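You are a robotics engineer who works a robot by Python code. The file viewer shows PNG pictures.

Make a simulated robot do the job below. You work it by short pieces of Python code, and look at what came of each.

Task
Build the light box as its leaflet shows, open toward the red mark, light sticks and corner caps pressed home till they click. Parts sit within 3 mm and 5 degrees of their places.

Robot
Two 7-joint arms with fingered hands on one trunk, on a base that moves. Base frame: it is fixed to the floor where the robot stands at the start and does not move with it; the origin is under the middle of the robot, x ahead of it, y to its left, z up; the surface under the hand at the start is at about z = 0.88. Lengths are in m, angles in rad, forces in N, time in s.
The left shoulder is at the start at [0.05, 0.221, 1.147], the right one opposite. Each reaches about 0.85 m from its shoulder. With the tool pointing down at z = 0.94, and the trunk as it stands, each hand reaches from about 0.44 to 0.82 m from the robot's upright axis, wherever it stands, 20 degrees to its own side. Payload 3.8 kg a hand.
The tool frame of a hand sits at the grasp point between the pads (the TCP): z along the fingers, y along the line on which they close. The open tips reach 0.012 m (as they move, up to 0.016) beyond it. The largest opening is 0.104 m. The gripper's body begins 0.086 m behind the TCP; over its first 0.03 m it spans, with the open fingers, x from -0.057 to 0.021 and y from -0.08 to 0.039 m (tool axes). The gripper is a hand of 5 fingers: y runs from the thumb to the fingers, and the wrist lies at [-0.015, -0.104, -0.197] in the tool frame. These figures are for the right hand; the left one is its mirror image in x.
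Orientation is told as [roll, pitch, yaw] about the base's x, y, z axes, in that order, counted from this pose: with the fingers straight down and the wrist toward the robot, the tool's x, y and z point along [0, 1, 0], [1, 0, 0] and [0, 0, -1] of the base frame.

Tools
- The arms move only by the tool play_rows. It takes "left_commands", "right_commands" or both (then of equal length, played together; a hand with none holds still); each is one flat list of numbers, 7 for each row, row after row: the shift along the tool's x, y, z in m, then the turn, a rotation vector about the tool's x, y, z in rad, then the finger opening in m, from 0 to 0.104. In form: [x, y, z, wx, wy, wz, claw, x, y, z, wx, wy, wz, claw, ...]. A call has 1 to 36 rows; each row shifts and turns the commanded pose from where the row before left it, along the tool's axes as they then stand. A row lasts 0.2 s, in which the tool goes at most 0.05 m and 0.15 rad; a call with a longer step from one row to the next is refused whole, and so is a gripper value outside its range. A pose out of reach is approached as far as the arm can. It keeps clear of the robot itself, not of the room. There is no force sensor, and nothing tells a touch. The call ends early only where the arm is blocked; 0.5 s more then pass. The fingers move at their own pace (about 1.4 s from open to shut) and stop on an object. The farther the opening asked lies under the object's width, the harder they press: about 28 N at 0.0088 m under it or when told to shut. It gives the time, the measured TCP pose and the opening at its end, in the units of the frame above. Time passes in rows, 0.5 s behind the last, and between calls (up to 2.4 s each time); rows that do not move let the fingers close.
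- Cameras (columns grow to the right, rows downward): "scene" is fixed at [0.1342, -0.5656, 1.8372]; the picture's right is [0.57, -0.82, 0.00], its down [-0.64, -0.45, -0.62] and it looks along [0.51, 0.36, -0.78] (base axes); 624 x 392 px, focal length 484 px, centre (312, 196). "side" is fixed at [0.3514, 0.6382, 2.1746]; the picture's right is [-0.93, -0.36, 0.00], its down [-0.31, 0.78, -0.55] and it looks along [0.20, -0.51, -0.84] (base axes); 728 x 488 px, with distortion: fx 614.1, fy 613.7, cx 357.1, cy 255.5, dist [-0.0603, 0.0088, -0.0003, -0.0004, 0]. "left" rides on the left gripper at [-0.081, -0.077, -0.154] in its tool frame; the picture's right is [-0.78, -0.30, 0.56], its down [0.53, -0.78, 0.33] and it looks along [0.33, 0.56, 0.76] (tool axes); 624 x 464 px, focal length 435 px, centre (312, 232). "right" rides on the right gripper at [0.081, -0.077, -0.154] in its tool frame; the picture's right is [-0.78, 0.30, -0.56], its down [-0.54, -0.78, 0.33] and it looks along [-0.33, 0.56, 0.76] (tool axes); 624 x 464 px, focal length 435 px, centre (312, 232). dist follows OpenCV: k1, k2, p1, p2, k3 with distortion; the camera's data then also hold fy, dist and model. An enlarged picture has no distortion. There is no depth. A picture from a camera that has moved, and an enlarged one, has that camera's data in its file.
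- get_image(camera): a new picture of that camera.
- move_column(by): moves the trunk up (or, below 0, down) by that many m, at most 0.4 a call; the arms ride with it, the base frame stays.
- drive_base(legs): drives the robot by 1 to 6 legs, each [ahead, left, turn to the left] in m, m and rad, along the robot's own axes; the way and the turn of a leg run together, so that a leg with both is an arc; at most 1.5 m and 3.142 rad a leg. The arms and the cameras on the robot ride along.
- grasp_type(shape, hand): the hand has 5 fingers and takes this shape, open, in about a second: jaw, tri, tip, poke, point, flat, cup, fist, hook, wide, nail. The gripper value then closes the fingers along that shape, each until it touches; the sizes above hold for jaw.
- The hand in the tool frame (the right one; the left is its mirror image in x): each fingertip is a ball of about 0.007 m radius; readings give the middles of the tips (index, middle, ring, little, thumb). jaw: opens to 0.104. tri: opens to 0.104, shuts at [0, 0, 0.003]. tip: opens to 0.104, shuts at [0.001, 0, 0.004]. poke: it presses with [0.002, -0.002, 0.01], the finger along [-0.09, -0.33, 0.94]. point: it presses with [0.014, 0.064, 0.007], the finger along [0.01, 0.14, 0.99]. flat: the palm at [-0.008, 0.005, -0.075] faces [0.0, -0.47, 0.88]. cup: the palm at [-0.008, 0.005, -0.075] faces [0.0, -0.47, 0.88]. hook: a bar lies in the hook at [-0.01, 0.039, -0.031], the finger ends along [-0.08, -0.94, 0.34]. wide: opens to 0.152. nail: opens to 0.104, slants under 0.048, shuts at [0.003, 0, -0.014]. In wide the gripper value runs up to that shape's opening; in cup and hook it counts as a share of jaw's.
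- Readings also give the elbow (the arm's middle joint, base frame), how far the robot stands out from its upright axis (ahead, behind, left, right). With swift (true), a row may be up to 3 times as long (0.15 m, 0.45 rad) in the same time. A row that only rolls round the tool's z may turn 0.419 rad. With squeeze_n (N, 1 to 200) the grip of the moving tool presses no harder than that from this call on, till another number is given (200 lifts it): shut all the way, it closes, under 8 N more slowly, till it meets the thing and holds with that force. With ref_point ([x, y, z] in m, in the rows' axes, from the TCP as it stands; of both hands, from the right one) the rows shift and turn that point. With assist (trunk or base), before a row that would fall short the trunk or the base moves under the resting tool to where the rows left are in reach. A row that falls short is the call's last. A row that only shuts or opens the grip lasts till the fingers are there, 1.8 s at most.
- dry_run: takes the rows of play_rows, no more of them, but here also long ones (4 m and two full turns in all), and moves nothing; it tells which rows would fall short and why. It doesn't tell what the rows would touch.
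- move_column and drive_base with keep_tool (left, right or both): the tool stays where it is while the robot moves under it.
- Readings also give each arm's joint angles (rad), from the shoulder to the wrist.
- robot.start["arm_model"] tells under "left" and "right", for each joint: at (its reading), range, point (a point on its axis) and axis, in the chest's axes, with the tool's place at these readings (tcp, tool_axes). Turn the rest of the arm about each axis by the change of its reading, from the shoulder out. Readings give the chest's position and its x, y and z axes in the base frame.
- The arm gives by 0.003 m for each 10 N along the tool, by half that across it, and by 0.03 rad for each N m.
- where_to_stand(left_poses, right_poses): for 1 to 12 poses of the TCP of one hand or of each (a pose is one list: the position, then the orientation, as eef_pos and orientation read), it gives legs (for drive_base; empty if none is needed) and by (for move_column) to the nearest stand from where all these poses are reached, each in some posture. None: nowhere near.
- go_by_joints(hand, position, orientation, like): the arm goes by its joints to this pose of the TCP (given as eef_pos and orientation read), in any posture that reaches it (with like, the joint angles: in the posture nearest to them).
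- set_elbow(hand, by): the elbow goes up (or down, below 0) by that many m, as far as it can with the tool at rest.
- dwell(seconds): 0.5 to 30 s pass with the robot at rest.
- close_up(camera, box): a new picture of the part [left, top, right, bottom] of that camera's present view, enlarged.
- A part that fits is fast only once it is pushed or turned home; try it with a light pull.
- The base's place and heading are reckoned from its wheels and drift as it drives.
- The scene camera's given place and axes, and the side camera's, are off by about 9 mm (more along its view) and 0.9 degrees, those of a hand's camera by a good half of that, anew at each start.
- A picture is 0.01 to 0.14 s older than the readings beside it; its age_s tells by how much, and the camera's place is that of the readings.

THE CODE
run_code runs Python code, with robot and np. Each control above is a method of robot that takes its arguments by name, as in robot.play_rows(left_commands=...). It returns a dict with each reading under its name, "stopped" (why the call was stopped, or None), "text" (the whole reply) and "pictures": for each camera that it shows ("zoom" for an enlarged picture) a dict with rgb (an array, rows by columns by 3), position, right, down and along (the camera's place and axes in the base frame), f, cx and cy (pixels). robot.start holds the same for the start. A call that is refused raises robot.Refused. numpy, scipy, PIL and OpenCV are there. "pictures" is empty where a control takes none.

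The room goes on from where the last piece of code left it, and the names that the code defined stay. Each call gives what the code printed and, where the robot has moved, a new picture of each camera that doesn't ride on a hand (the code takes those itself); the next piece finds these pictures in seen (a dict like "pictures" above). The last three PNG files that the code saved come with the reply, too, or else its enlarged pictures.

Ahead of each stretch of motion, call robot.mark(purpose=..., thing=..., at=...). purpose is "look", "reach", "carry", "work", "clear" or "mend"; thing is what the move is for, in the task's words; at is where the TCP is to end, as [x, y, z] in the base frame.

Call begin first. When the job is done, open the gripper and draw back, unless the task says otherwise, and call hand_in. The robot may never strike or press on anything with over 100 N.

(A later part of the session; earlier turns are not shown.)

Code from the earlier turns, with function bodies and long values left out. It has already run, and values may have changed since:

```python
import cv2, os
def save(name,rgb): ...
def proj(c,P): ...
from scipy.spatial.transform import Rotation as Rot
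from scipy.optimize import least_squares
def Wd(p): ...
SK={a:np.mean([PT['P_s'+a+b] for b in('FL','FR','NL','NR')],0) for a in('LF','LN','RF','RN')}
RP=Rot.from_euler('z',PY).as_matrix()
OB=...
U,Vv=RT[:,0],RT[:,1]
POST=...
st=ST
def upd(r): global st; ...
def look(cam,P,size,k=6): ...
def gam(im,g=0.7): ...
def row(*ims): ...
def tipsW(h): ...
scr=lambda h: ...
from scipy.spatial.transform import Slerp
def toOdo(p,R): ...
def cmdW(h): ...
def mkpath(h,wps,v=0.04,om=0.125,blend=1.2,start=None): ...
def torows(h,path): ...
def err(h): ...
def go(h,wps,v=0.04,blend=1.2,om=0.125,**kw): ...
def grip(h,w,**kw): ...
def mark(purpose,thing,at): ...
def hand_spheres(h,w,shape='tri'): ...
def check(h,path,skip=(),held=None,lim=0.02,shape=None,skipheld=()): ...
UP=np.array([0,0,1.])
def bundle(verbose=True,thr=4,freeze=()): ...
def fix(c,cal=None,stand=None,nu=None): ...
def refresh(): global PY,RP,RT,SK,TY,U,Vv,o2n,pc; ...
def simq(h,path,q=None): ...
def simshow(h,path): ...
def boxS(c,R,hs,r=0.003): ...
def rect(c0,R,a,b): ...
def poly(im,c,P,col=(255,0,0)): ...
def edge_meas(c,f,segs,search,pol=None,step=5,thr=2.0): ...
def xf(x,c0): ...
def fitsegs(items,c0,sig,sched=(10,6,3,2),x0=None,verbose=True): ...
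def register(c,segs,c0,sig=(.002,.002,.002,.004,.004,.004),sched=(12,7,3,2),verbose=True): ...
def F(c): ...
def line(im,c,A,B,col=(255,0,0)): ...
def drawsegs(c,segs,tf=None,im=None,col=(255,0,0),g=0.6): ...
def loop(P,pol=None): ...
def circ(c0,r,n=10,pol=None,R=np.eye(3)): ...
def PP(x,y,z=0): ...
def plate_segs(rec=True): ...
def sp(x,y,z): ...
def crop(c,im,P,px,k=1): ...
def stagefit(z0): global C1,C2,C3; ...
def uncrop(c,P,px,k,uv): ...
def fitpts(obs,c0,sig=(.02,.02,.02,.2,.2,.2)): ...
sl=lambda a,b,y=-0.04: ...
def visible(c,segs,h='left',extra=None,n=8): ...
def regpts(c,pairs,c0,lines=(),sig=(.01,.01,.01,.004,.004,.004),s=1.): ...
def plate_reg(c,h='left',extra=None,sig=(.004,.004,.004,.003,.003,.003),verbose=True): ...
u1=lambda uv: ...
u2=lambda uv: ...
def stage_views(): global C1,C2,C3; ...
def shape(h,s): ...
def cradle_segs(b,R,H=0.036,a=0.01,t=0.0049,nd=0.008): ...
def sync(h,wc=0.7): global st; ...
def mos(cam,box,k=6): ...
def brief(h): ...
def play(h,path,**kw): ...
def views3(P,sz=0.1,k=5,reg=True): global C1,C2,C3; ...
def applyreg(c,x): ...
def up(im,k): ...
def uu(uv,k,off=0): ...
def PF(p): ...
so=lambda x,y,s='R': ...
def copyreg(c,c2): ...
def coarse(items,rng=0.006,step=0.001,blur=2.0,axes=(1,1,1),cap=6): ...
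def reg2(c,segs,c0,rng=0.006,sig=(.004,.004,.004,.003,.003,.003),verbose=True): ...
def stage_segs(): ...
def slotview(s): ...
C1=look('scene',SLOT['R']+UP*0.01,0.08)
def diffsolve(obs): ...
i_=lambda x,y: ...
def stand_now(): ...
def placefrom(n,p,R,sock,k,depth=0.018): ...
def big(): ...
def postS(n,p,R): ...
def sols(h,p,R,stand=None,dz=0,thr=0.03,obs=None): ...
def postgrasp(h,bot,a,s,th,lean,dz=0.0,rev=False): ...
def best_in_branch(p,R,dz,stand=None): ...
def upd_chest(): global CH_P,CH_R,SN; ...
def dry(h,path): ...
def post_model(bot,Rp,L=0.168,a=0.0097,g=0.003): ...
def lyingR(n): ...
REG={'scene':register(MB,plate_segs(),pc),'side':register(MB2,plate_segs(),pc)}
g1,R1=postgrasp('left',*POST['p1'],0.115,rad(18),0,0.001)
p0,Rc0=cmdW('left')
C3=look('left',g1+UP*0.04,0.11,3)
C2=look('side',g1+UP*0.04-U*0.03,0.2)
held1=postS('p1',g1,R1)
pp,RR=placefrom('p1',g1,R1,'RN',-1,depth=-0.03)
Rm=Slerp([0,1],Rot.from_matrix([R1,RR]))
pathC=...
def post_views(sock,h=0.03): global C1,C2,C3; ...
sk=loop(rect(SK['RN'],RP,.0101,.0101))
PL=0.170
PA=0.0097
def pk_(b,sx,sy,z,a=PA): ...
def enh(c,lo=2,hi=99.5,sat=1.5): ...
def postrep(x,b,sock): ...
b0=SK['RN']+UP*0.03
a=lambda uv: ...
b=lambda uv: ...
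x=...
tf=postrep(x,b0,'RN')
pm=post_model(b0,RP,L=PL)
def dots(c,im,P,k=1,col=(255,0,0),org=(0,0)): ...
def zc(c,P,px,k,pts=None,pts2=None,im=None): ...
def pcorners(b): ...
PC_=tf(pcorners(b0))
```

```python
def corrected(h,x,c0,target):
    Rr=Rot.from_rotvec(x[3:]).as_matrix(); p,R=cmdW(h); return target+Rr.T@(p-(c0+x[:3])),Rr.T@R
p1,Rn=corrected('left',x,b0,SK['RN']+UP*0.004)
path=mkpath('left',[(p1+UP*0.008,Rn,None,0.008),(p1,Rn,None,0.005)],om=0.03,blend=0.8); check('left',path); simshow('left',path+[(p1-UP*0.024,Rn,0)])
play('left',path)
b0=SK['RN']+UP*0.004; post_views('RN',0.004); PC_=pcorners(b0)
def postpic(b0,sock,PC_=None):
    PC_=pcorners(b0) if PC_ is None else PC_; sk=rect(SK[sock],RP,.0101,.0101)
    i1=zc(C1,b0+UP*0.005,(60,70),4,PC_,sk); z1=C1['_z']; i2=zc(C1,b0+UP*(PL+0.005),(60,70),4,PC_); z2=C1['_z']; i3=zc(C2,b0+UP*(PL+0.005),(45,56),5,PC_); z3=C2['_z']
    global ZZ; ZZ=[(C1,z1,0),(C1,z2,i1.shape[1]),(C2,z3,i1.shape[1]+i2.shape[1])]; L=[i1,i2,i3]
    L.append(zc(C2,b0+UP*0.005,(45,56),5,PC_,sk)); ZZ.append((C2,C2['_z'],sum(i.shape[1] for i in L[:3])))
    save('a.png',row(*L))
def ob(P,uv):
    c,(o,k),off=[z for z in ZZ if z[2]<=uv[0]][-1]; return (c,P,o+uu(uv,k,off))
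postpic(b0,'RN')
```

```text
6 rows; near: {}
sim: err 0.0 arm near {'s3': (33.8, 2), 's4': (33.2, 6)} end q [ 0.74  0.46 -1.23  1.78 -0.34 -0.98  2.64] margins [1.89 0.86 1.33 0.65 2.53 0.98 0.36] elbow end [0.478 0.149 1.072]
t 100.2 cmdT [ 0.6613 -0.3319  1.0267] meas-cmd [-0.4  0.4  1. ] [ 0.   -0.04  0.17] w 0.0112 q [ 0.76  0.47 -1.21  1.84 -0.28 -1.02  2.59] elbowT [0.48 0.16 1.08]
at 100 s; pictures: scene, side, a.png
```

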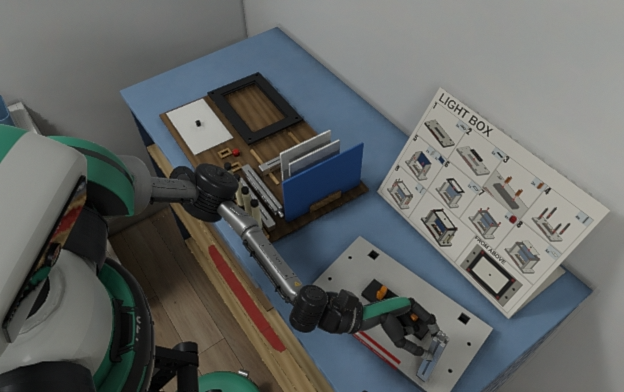

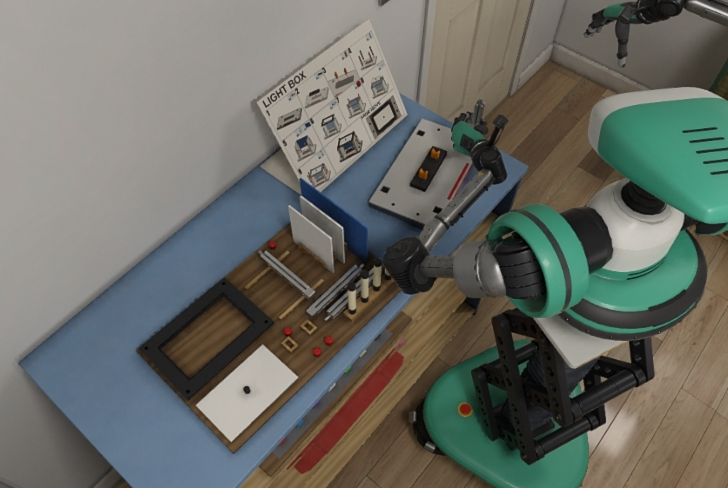

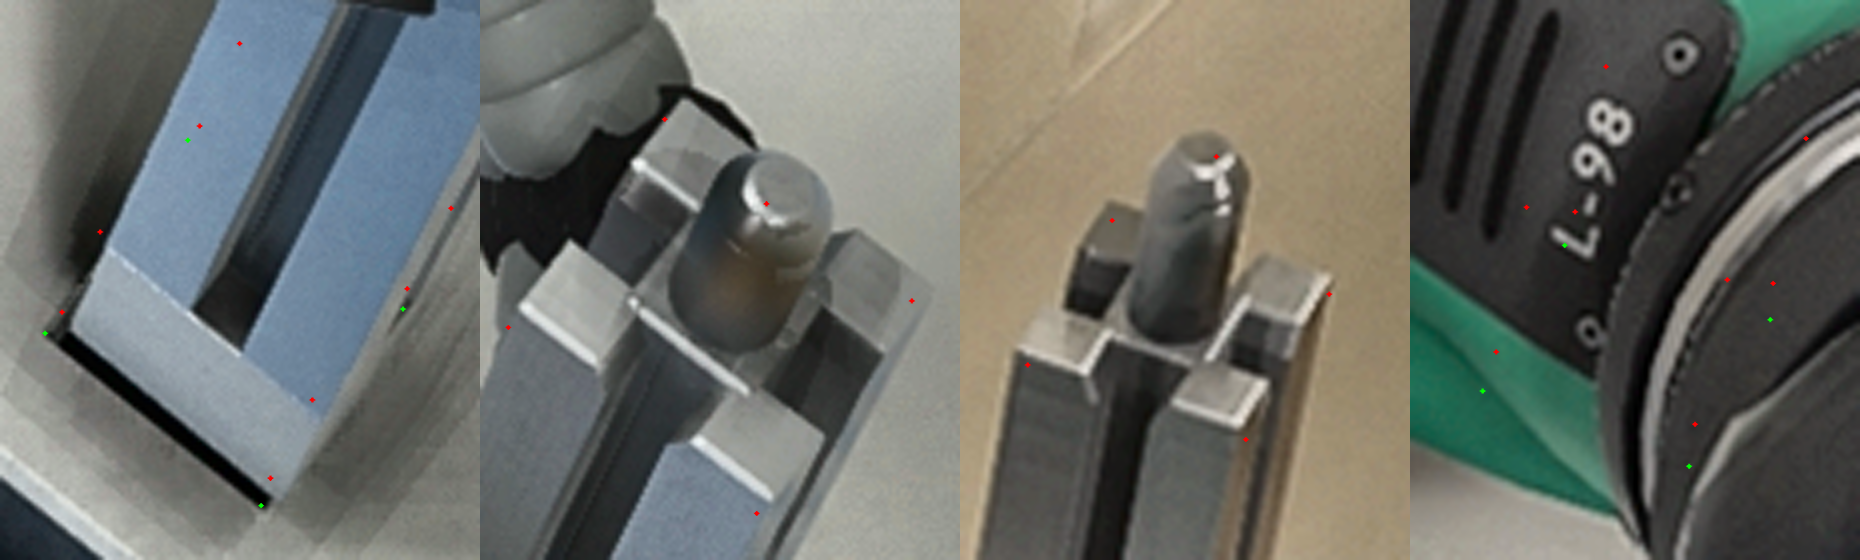

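```python
q=lambda sx,sy,z:pk_(b0,sx,sy,z)
x=fitpts([ob(q(-1,1,.001),(71,328)),ob(q(-1,-1,.001),(277,497)),ob(q(-1,1,.02),(109,249)),ob(q(-1,-1,.02),(320,421)),ob(q(-1,1,PL),(519,308)),ob(q(-1,-1,PL),(771,501)),ob(q(1,-1,PL),(934,284)),ob(q(0,0,PL+.019),(779,188)),
 ob(q(1,1,PL),(1017,349)),ob(q(-1,1,PL),(1236,426)),ob(q(-1,-1,PL),(1334,273)),ob(q(0,0,PL+.019),(1206,149))],b0)
tf=postrep(x,b0,'RN')
```

```text
res [-0.1  0.7  0.2  0.6  0.1 -0.5  0.1 -0.9  0.7  0.7 -0.6 -0.6 -1.9  1.6  0.5 -0.6  0.5 -0.   0.2 -0.6 -2.1  0.9 -0.  -1.8] sd [0.2  0.18 0.26 0.07 0.07 0.51]
foot [-1.37 -1.58  5.15] tilt/yaw (plate axes, deg) [-0.43  0.76 -0.81] top [  0.9   -0.31 175.13]
at 100 s; pictures: none, as the robot has not moved
```

```python
p1,Rn=corrected('left',x,b0,SK['RN']+UP*0.003)
go('left',[(p1,Rn,None,0.002),(p1-UP*0.013,Rn,None,0.003)],om=0.01,blend=0.6)
b0=SK['RN']-UP*0.010; post_views('RN',-0.01); postpic(b0,'RN')
```

```text
t 102.1 cmdT [ 0.6608 -0.3312  1.0116] meas-cmd [-0.4 -0.1  8.7] [-0.72 -0.41 -0.1 ] w 0.0115 q [ 0.76  0.46 -1.23  1.81 -0.33 -1.02  2.62] elbowT [0.47 0.15 1.08]
at 102 s; pictures: scene, side, a.png
```

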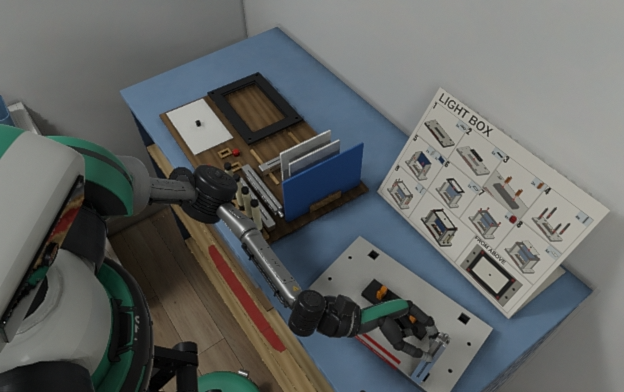

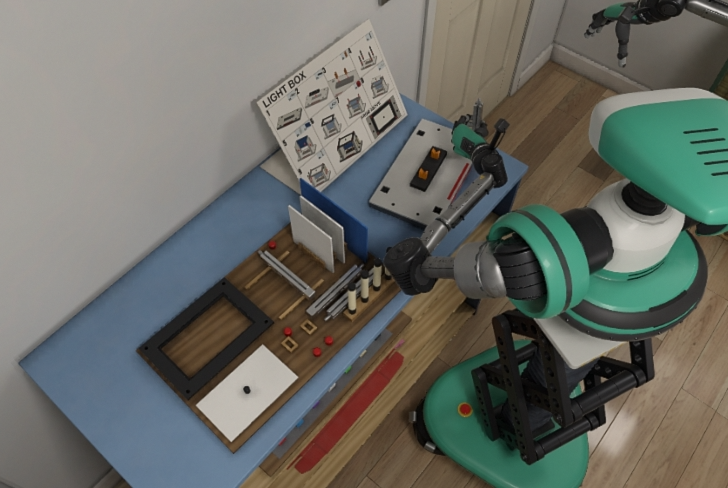

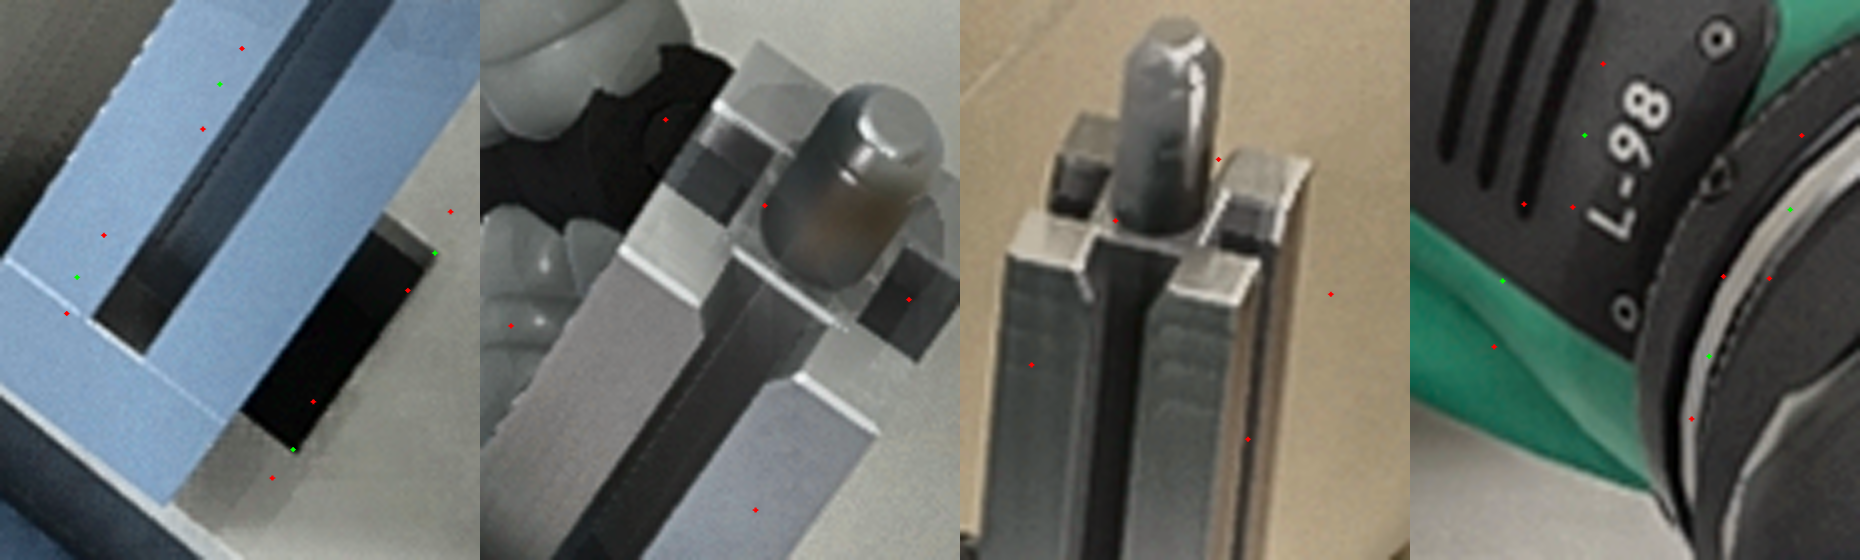

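```python
q=lambda sx,sy,z:pk_(b0,sx,sy,z)
x=fitpts([ob(q(-1,-1,.001),(168,505)),ob(q(-1,1,.02),(6,260)),ob(q(-1,-1,.02),(228,421)),ob(q(-1,1,PL),(620,248)),ob(q(-1,-1,PL),(877,433)),ob(q(1,1,PL),(759,38)),ob(q(0,0,PL+.019),(889,120)),
 ob(q(1,1,PL),(1006,258)),ob(q(-1,1,PL),(1238,305)),ob(q(-1,-1,PL),(1311,160)),ob(q(0,0,PL+.019),(1180,32))],b0)
tf=postrep(x,b0,'RN'); print(st['left_fingertips'])
save('a.png',row(up(enh(C1),1.4),gam(C3['rgb'])))
```

```text
res [-0.8  0.5  1.4 -0.5 -0.1 -0.2 -0.4  1.1 -1.5 -0.4 -1.6  2.1  1.4 -1.   0.7 -0.9 -0.8 -0.5 -1.5  0.6 -0.8 -1.7] sd [0.24 0.21 0.26 0.09 0.08 0.56]
foot [-11.92   5.16   0.06] tilt/yaw (plate axes, deg) [2.89 5.59 3.23] top [  4.87  -2.91 169.03]
[[-0.0095, 0.0139, 0.0043], [0.0086, 0.0135, 0.0033], [0.0246, -0.0039, -0.0666], [0.0372, -0.0049, -0.0718], [-0.0036, -0.0136, 0.0026]]
at 102 s; pictures: a.png
```

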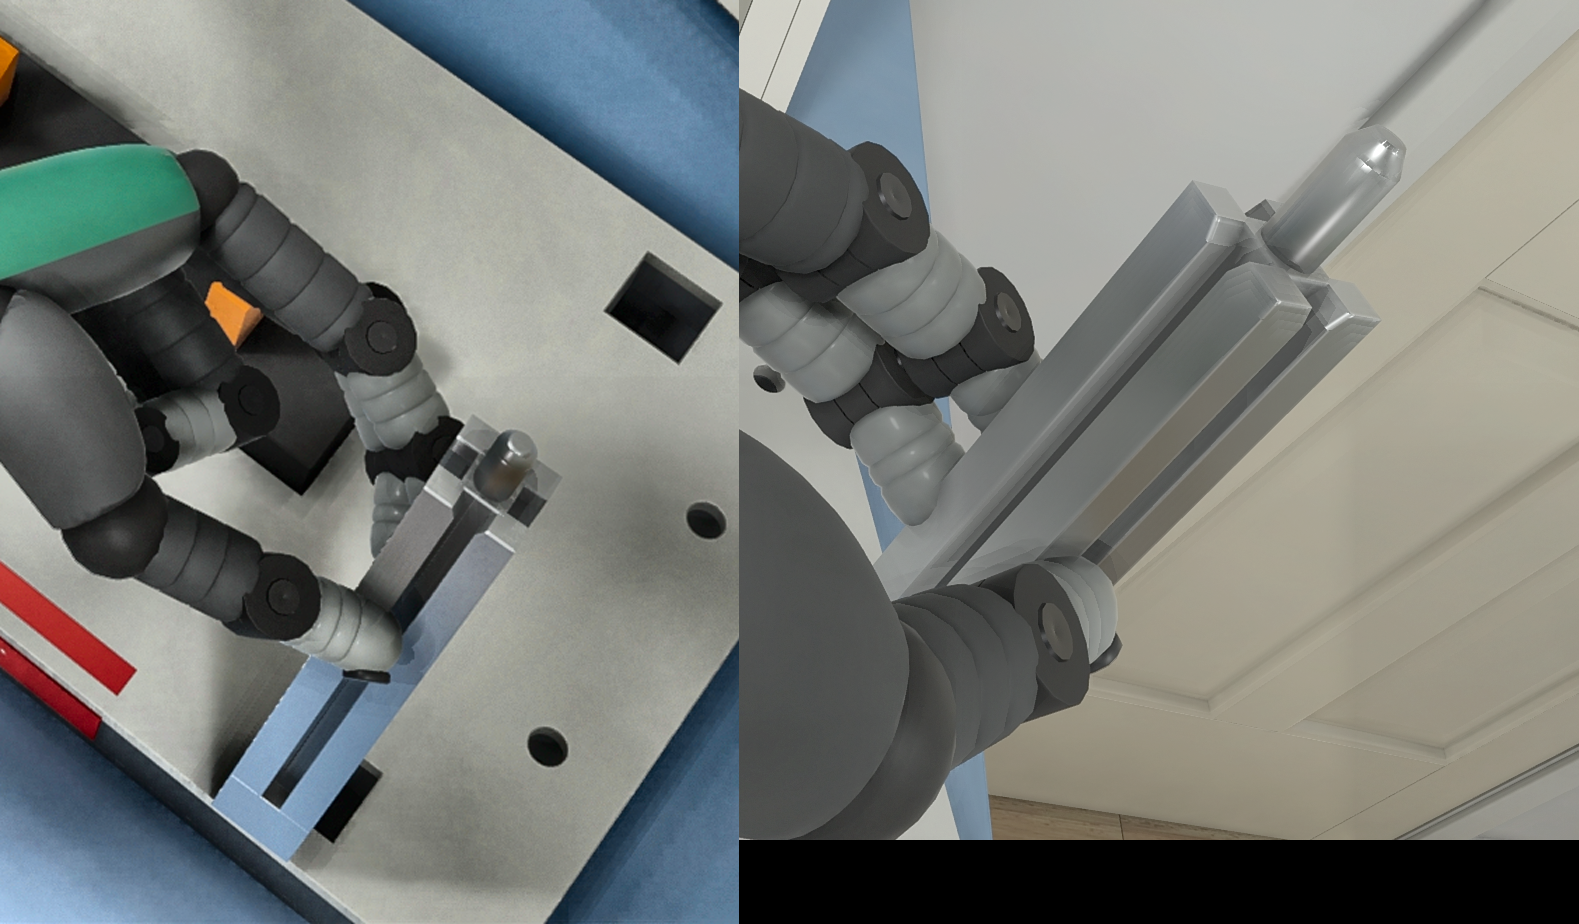

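```python
mark('mend','first post',cmdW('left')[0])
p0,Rc0=cmdW('left'); go('left',[(p0+UP*0.0088,None,None,0.002)],blend=0.6)
b0=SK['RN']+UP*0.0; post_views('RN',0); postpic(b0,'RN'); print(st['left_fingertips'])
```

```text
t 103.7 cmdT [ 0.6608 -0.3312  1.0204] meas-cmd [-0.8 -0.1  1.5] [-0.07 -0.07  0.01] w 0.0113 q [ 0.76  0.46 -1.22  1.83 -0.3  -1.03  2.6 ] elbowT [0.47 0.16 1.07]
[[-0.0095, 0.0139, 0.0043], [0.0086, 0.0135, 0.0033], [0.0246, -0.0039, -0.0666], [0.0372, -0.0049, -0.0718], [-0.0021, -0.0144, 0.0029]]
at 104 s; pictures: scene, side, a.png
```

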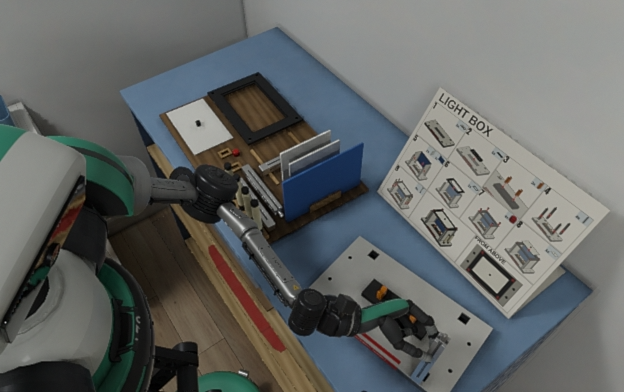

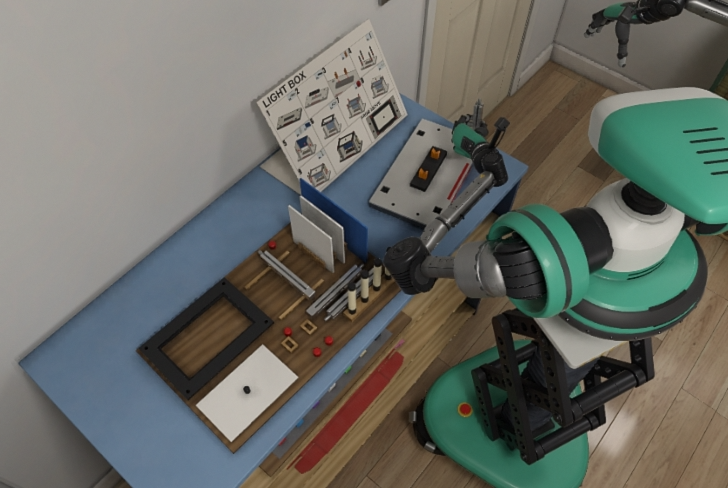

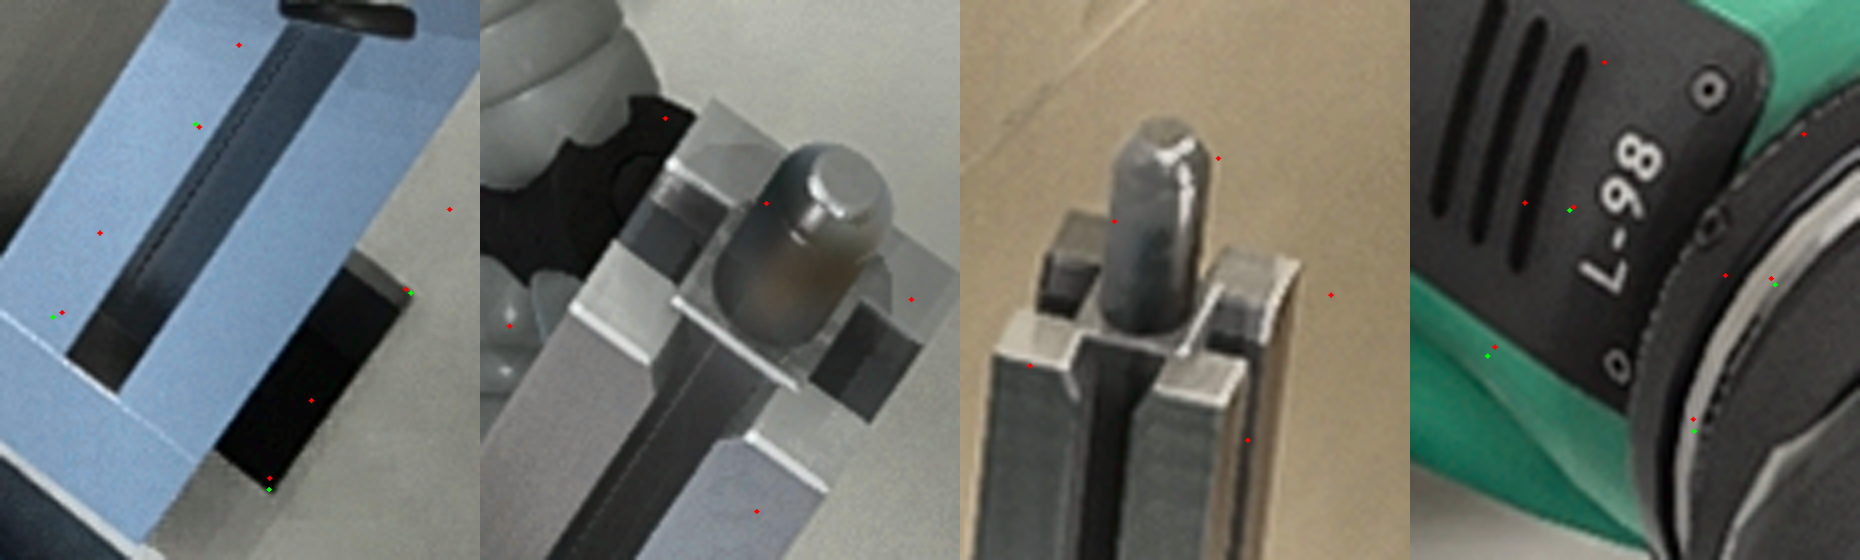

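```python
p0,Rc0=cmdW('left'); go('left',[(p0+UP*0.0055,None,None,0.003)],blend=0.6)
b0=SK['RN']+RP@[-0.006,0.002,0.004]; post_views('RN',0); postpic(b0,'RN'); print(st['left_fingertips'])
```

```text
t 104.8 cmdT [ 0.6608 -0.3312  1.0259] meas-cmd [-0.1 -0.8 -0.3] [ 0.04 -0.03  0.05] w 0.0114 q [ 0.77  0.46 -1.22  1.83 -0.29 -1.04  2.59] elbowT [0.48 0.16 1.08]
[[-0.0084, 0.0121, 0.004], [0.01, 0.0162, 0.0053], [0.0246, -0.0039, -0.0666], [0.0372, -0.0049, -0.0718], [0.0055, -0.0128, 0.0027]]
at 105 s; pictures: scene, side, a.png
```

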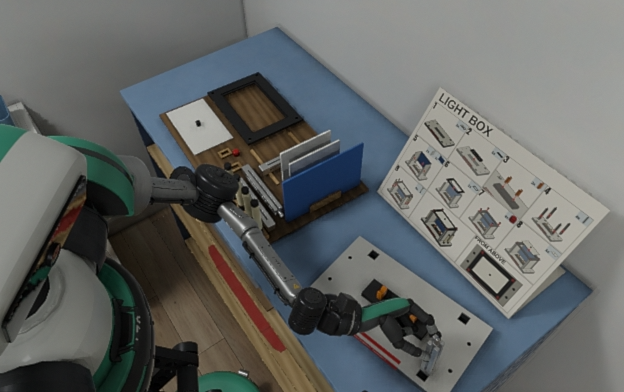

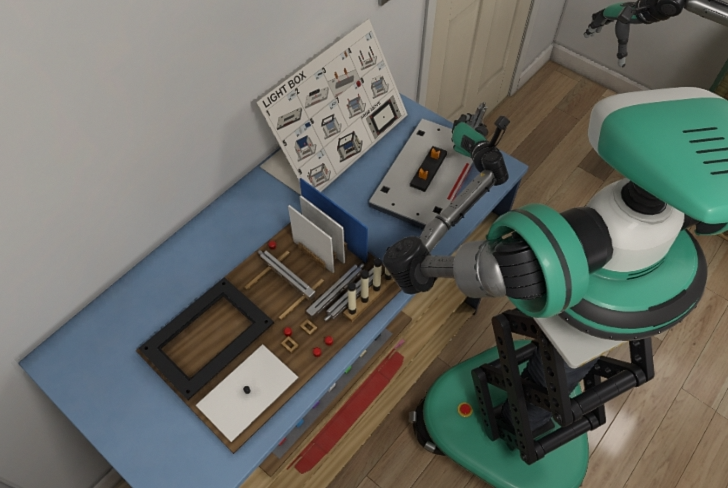

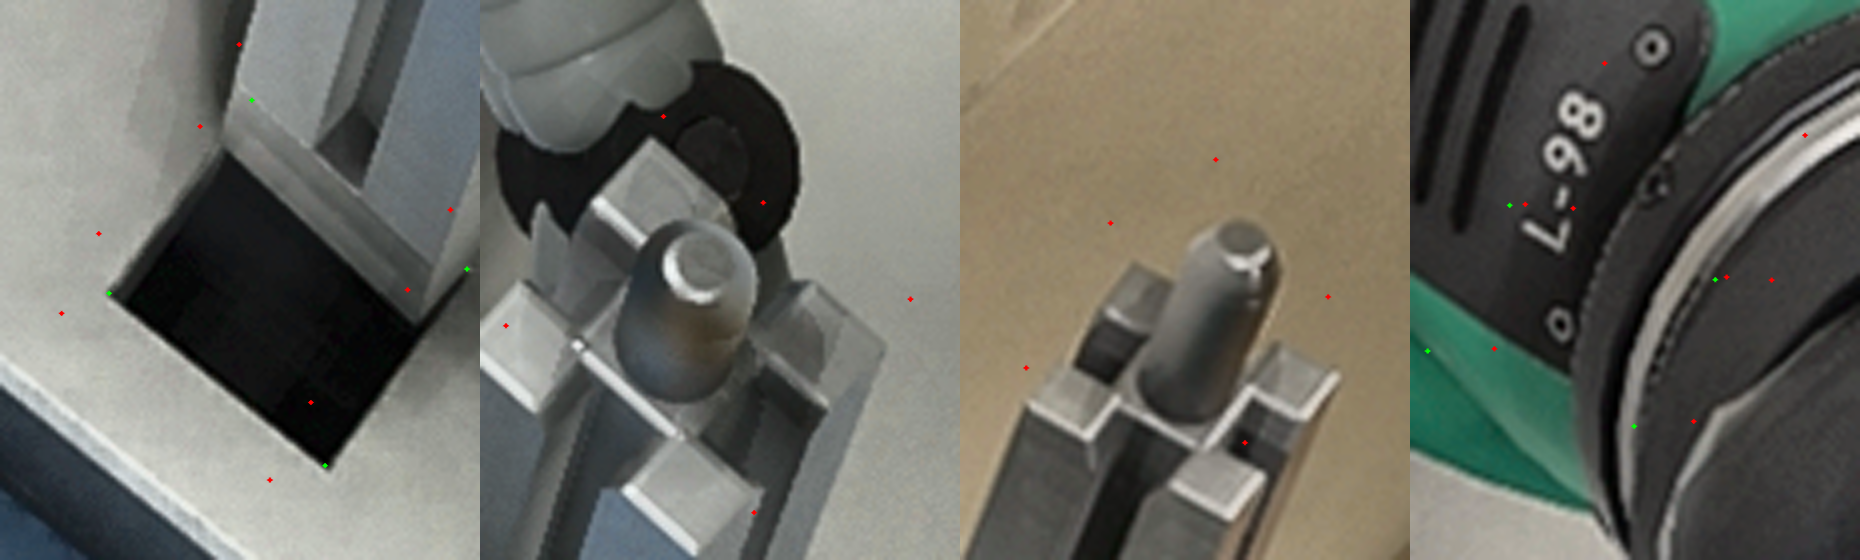

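```python
p0,Rc0=cmdW('left'); go('left',[(p0+UP*0.008,None,None,0.003),(None,None,None),(None,None,None)],blend=0.6,squeeze_n=10)
print(st['left_fingertips'])
b0=SK['RN']+UP*0.01; post_views('RN',0.01)
def postpic2(b0,sock):
    global ZZ
    i1=zc(C1,b0+UP*0.09,(130,180),2.6,None,rect(SK[sock],RP,.0101,.0101)); z1=C1['_z']; i2=zc(C2,b0+UP*0.16,(70,110),4); ZZ=[(C1,z1,0),(C2,C2['_z'],i1.shape[1])]; save('a.png',row(i1,i2))
postpic2(b0,'RN')
```

```text
t 105.9 cmdT [ 0.6608 -0.3312  1.0339] meas-cmd [-0.3  0.3  0.6] [-0.01 -0.12  0.02] w 0.014 q [ 0.77  0.46 -1.21  1.85 -0.28 -1.06  2.57] elbowT [0.48 0.16 1.08]
[[-0.0092, 0.0124, 0.0041], [0.0087, 0.0149, 0.0039], [0.0246, -0.0039, -0.0666], [0.0372, -0.0049, -0.0718], [0.0013, -0.0151, 0.0028]]
at 106 s; pictures: scene, side, a.png
```

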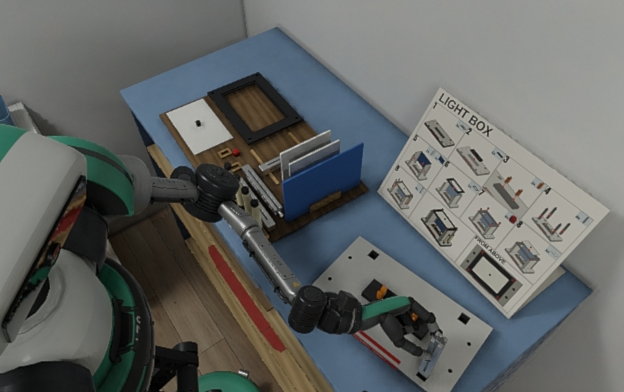

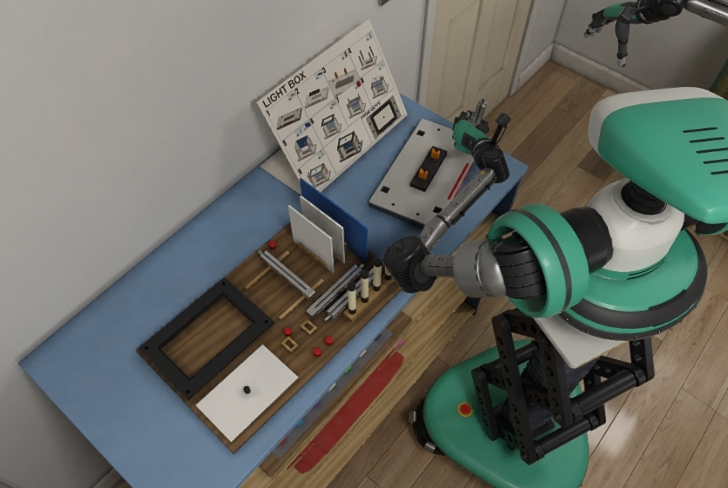

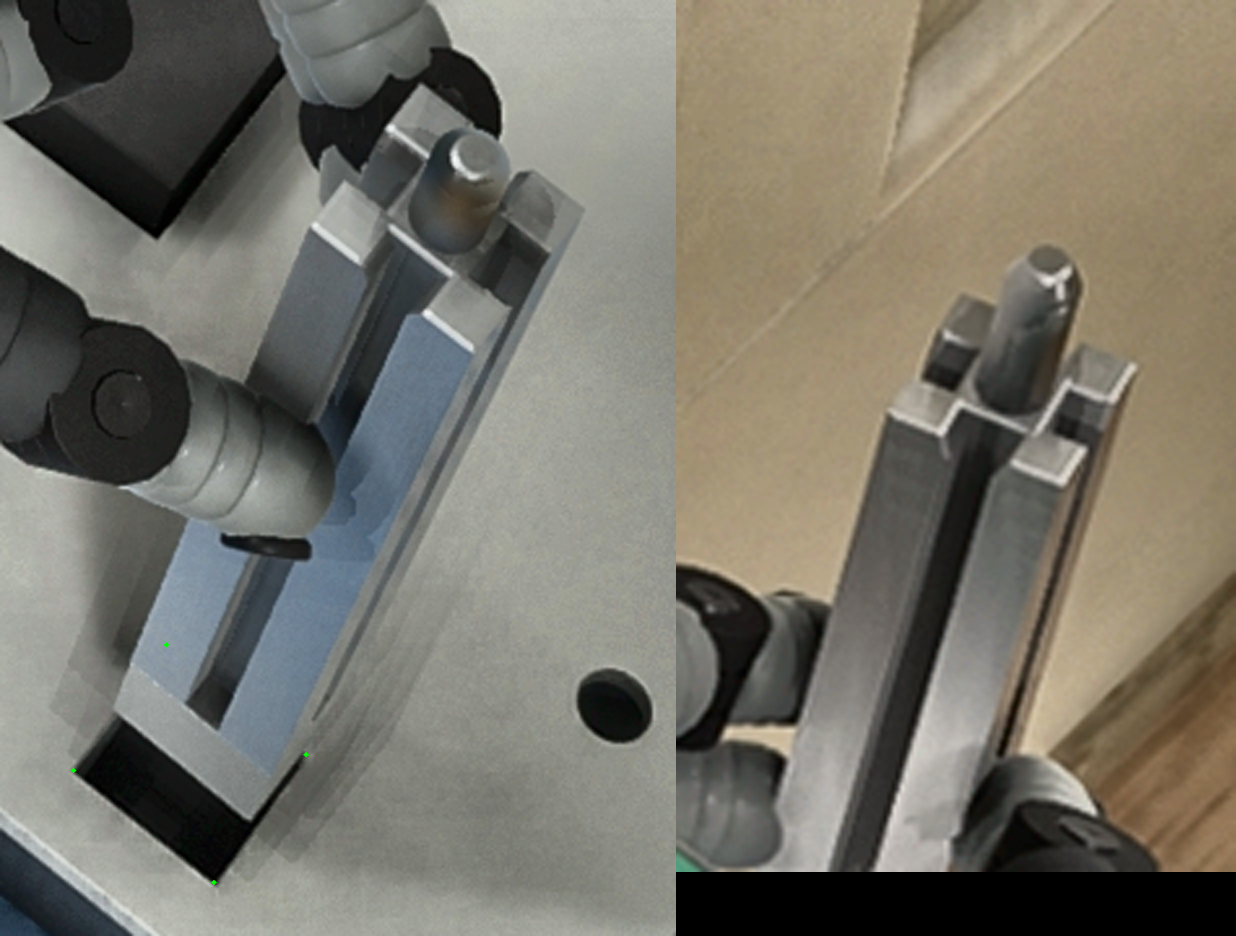

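```python
q=lambda sx,sy,z:pk_(b0,sx,sy,z)
x=fitpts([ob(q(-1,1,.0015),(113,709)),ob(q(-1,-1,.0015),(252,820)),ob(q(-1,1,.02),(133,664)),ob(q(-1,-1,.02),(274,779)),ob(q(-1,1,PL),(311,228)),ob(q(-1,-1,PL),(470,350)),ob(q(1,-1,PL),(584,207)),ob(q(1,1,PL),(422,85)),ob(q(0,0,PL+.019),(474,156)),
 ob(q(1,1,PL),(889,413)),ob(q(-1,1,PL),(1063,487)),ob(q(-1,-1,PL),(1137,367)),ob(q(1,-1,PL),(962,293)),ob(q(0,0,PL+.019),(1047,261))],b0)
tf=postrep(x,b0,'RN')
p1,Rn=corrected('left',x,b0,SK['RN']+UP*0.003)
mark('carry','first post',p1-UP*0.021)
go('left',[(p1+UP*0.003,Rn,None,0.002),(p1,Rn,None,0.002)],om=0.012,blend=0.8)
b0=SK['RN']+UP*0.003; post_views('RN',0.003); postpic(b0,'RN'); print(st['left_fingertips'])
```

```text
res [ 1.2  0.5 -0.6  0.2  0.7  0.2 -1.  -1.2  0.3 -0.7  0.7  0.2 -1.7  1.3 -0.8  1.5  0.3 -1.3  0.  -0.  -0.6 -1.  -1.3 -0.1 -0.3  1.   0.8 -1.4] sd [0.2  0.17 0.23 0.06 0.07 0.44]
foot [ 4.93 -0.43  9.56] tilt/yaw (plate axes, deg) [-0.52 -3.17 -1.33] top [ -4.43   1.21 179.3 ]
t 108.1 cmdT [ 0.6623 -0.3315  1.0275] meas-cmd [ 0.1 -0.4 -0.9] [ 0.25 -0.01  0.02] w 0.0133 q [ 0.76  0.44 -1.19  1.83 -0.23 -1.08  2.57] elbowT [0.48 0.15 1.07]
[[-0.0089, 0.0137, 0.0043], [0.0087, 0.0149, 0.0039], [0.0246, -0.0039, -0.0666], [0.0372, -0.0049, -0.0718], [-0.0006, -0.0145, 0.0027]]
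at 108 s; pictures: scene, side, a.png
```

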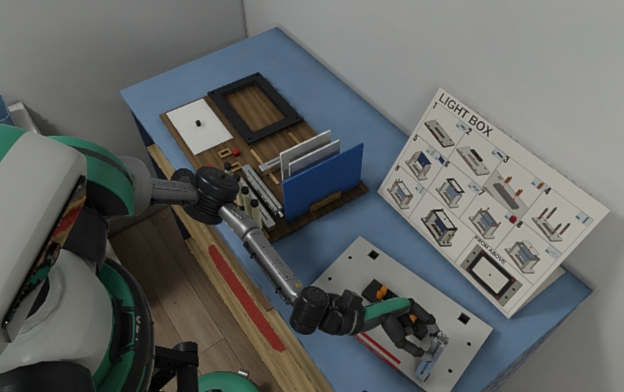

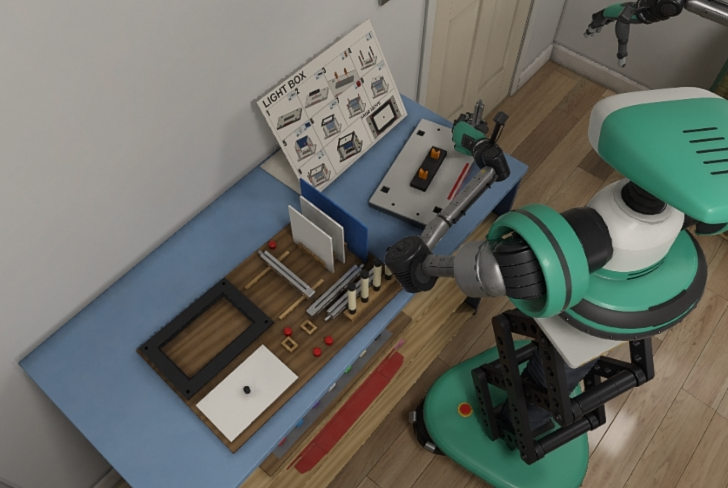

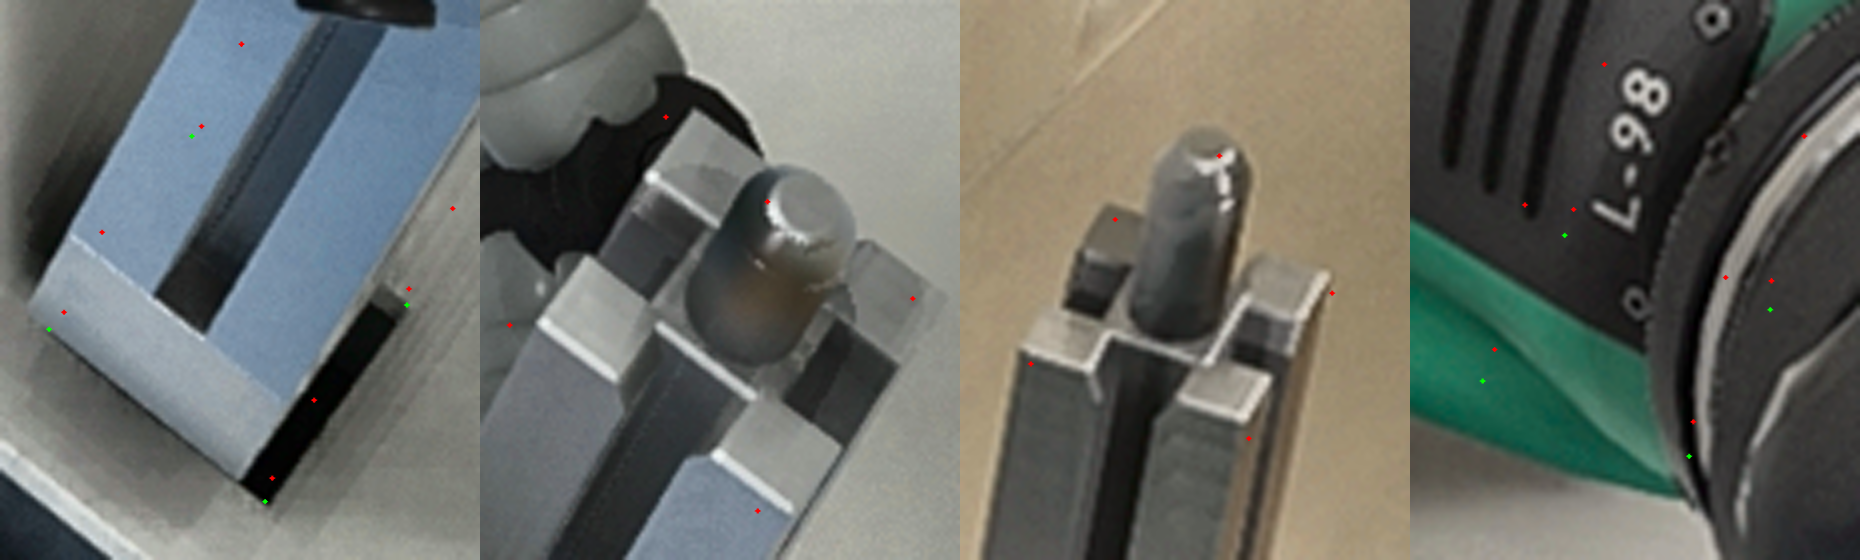

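```python
q=lambda sx,sy,z:pk_(b0,sx,sy,z)
x=fitpts([ob(q(-1,1,.0015),(27,311)),ob(q(-1,-1,.0015),(239,483)),ob(q(-1,1,.02),(71,236)),ob(q(-1,-1,.02),(284,406)),ob(q(-1,1,PL),(536,324)),ob(q(-1,-1,PL),(792,514)),ob(q(1,-1,PL),(950,294)),ob(q(1,1,PL),(695,108)),ob(q(0,0,PL+.019),(801,201)),
 ob(q(1,1,PL),(1019,351)),ob(q(-1,1,PL),(1243,424)),ob(q(-1,-1,PL),(1333,271)),ob(q(0,0,PL+.019),(1208,145))],b0)
tf=postrep(x,b0,'RN')
d=SK['RN']+UP*0.002-tf(b0); p0,Rc0=cmdW('left')
go('left',[(p0+d,None,None,0.0015),(None,None,None)],blend=0.8)
b0=SK['RN']+UP*0.002; post_views('RN',0.002); postpic(b0,'RN'); print(st['left_fingertips'])
```

```text
res [ 0.5  0.9 -0.5 -0.5  0.3 -0.   0.1 -0.4  1.  -0.2 -0.9 -1.1 -2.5  1.1 -0.5  2.   1.  -0.3  0.6 -0.5 -0.4 -1.1 -2.1  1.1 -0.2 -1.9] sd [0.2  0.18 0.25 0.07 0.07 0.46]
foot [-2.28  1.97  3.03] tilt/yaw (plate axes, deg) [1.16 1.22 0.4 ] top [  1.35  -1.45 172.95]
t 109.2 cmdT [ 0.665  -0.3328  1.0265] meas-cmd [-0.1  0.3 -0.5] [ 0.22 -0.   -0.02] w 0.0137 q [ 0.79  0.45 -1.2   1.83 -0.22 -1.07  2.59] elbowT [0.48 0.15 1.08]
[[-0.0089, 0.0137, 0.0043], [0.0087, 0.0149, 0.0039], [0.0246, -0.0039, -0.0666], [0.0372, -0.0049, -0.0718], [-0.0005, -0.0153, 0.0033]]
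at 109 s; pictures: scene, side, a.png
```

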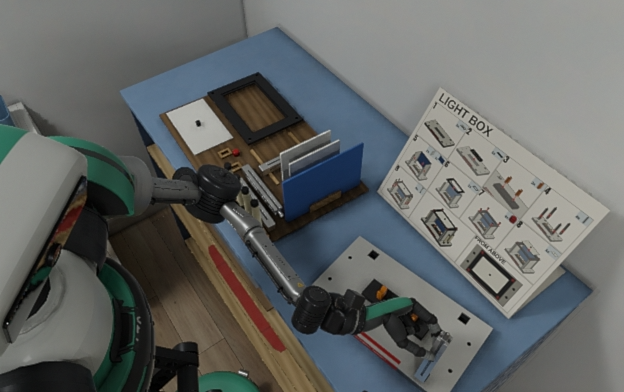

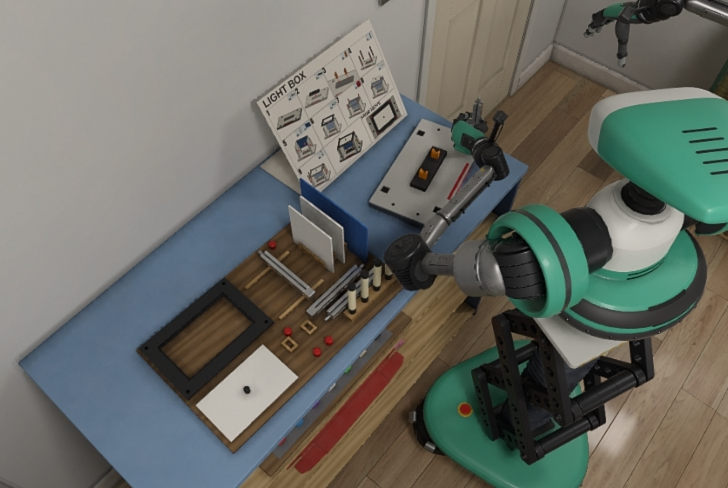

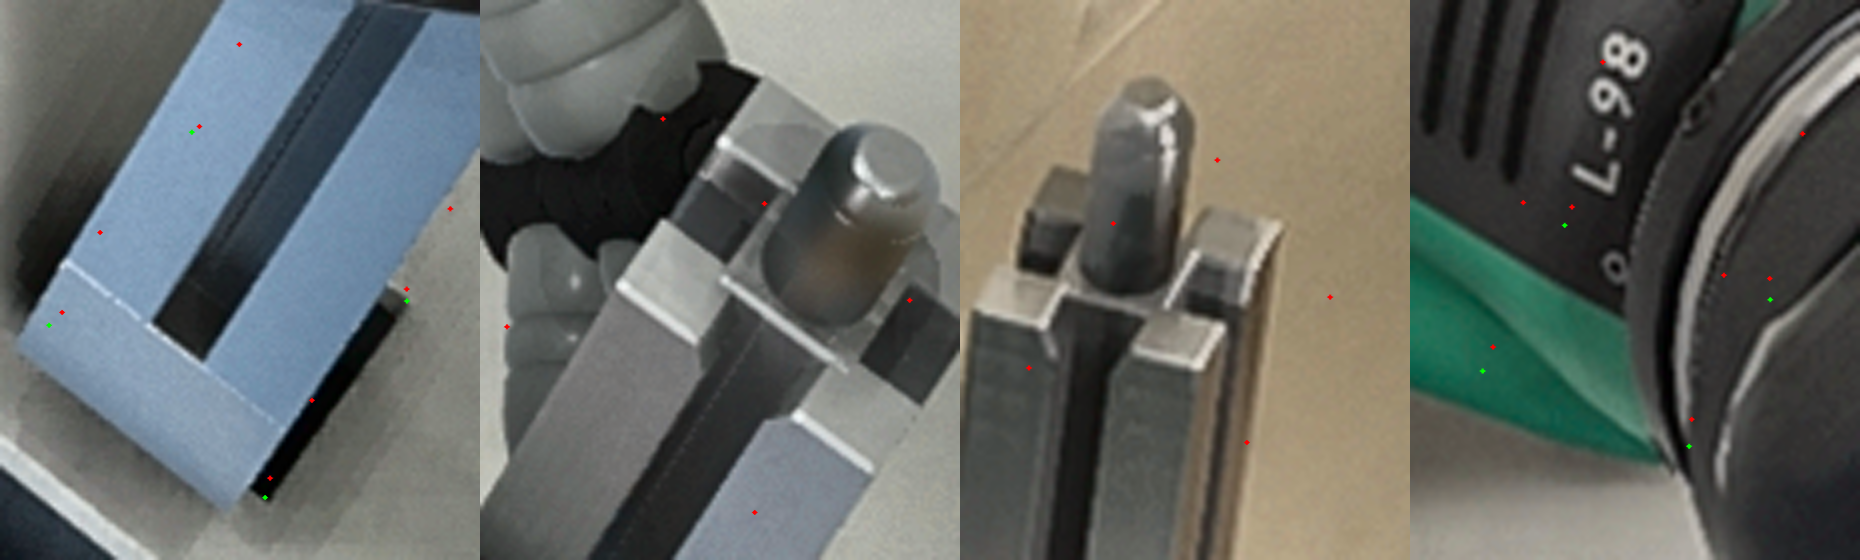

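```python
q=lambda sx,sy,z:pk_(b0,sx,sy,z)
x=fitpts([ob(q(-1,1,.0015),(19,349)),ob(q(-1,-1,.0015),(228,513)),ob(q(-1,1,.02),(63,262)),ob(q(-1,-1,.02),(279,428)),ob(q(-1,1,PL),(616,287)),ob(q(-1,-1,PL),(871,474)),ob(q(1,1,PL),(765,73)),ob(q(0,0,PL+.019),(889,159)),
 ob(q(1,1,PL),(972,312)),ob(q(-1,1,PL),(1199,371)),ob(q(-1,-1,PL),(1283,223)),ob(q(0,0,PL+.019),(1148,93))],b0)
tf=postrep(x,b0,'RN')
def gimg(c):
    g=cv2.GaussianBlur(gam(c['rgb'],0.6).astype(np.float32),(0,0),1.0); gx=cv2.Sobel(g,cv2.CV_32F,1,0); gy=cv2.Sobel(g,cv2.CV_32F,0,1); return np.sqrt(np.sqrt((gx**2+gy**2).sum(2))+4)
class Track:
    def __init__(s,x,b0,marks):  # marks: (picture, model point, half size in px)
        s.b0=b0.copy(); s.x=x.copy(); s.m=[]
        for c,P,r in marks:
            u=proj(F(c),xf(x,b0)(P))[0]; s.m.append((c['cam'],np.array(P),cv2.getRectSubPix(gimg(c),(2*r+1,2*r+1),(float(u[0]),float(u[1]))),r))
    def fit(s,pics,x0=None,search=35):
        x0=s.x if x0 is None else x0; obs=[]; sc=[]
        for cam,P,tp,r in s.m:
            c=[p for p in pics if p['cam']==cam][0]; u=np.round(proj(F(c),xf(x0,s.b0)(P))[0])
            w=cv2.getRectSubPix(gimg(c),(2*(r+search)+1,)*2,(float(u[0]),float(u[1]))); m=cv2.matchTemplate(w,tp,cv2.TM_CCOEFF_NORMED); j,i=np.unravel_index(m[1:-1,1:-1].argmax(),(m.shape[0]-2,)*2); j+=1;i+=1
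            di=0.5*(m[j,i-1]-m[j,i+1])/(m[j,i-1]-2*m[j,i]+m[j,i+1]); dj=0.5*(m[j-1,i]-m[j+1,i])/(m[j-1,i]-2*m[j,i]+m[j+1,i])
            obs.append((c,P,u+[i+di-search,j+dj-search])); sc.append(round(float(m[j,i]),2))
        sig=np.array([.02,.02,.02,.2,.2,.03])
        so=least_squares(lambda x:np.r_[np.concatenate([proj(F(c),xf(x,s.b0)(p))[0]-u for c,p,u in obs])/0.5,(x-x0)/sig],x0,x_scale=sig); s.x=so.x
        print('match',sc,'res',(so.fun[:-6]*0.5).round(1)); return s.x
def post_track(x,b0): return Track(x,b0,[(C1,pk_(b0,-1,0,.023),20),(C1,pk_(b0,-0.67,0.67,PL),18),(C1,pk_(b0,-0.67,-0.67,PL),18),(C2,pk_(b0,0,0,PL+0.003),30)])
TR=post_track(x,b0)
for i in range(2):
    upd(robot.dwell(seconds=1.5)); sync('left'); post_views('RN',0.002); x=TR.fit([C1,C2]); tf=postrep(x,b0,'RN'); print(st['time_s'],st['left_grip_width'],np.array(st['left_fingertips'])[[0,1,4]].tolist())
postpic(tf(b0),'RN',tf(pcorners(b0)))
```

```text
res [-0.9 -0.4 -0.6 -0.1  1.2  0.   0.7  0.3  0.3 -0.1 -0.9 -0.8 -0.8  2.6  0.4 -0.9  0.7 -0.4 -0.4 -0.6 -1.7  0.9  0.3 -1.2] sd [0.21 0.18 0.26 0.08 0.07 0.53]
foot [-5.72  1.27  3.46] tilt/yaw (plate axes, deg) [1.82 4.11 1.32] top [  6.53  -4.   172.94]
match [0.94, 0.9, 0.86, 0.93] res [-0.   0.   0.2  0.2 -0.3 -0.1 -0.  -0. ]
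foot [-1.37 -1.41  2.51] tilt/yaw (plate axes, deg) [0.46 2.07 1.57] top [  4.78  -2.68 172.39]
110.7 0.0131 [[-0.0089, 0.0137, 0.0043], [0.0087, 0.0149, 0.0039], [0.0002, -0.0152, 0.0028]]
match [0.98, 0.96, 0.94, 0.98] res [ 0.  -0.  -0.1  0.   0.   0.  -0.1 -0.1]
foot [-4.76  0.03  2.86] tilt/yaw (plate axes, deg) [1.14 3.73 1.57] top [  6.34  -3.2  172.47]
112.2 0.0142 [[-0.0089, 0.0137, 0.0043], [0.0087, 0.0149, 0.0039], [0.0002, -0.0152, 0.0028]]
at 112 s; pictures: scene, side, a.png
```

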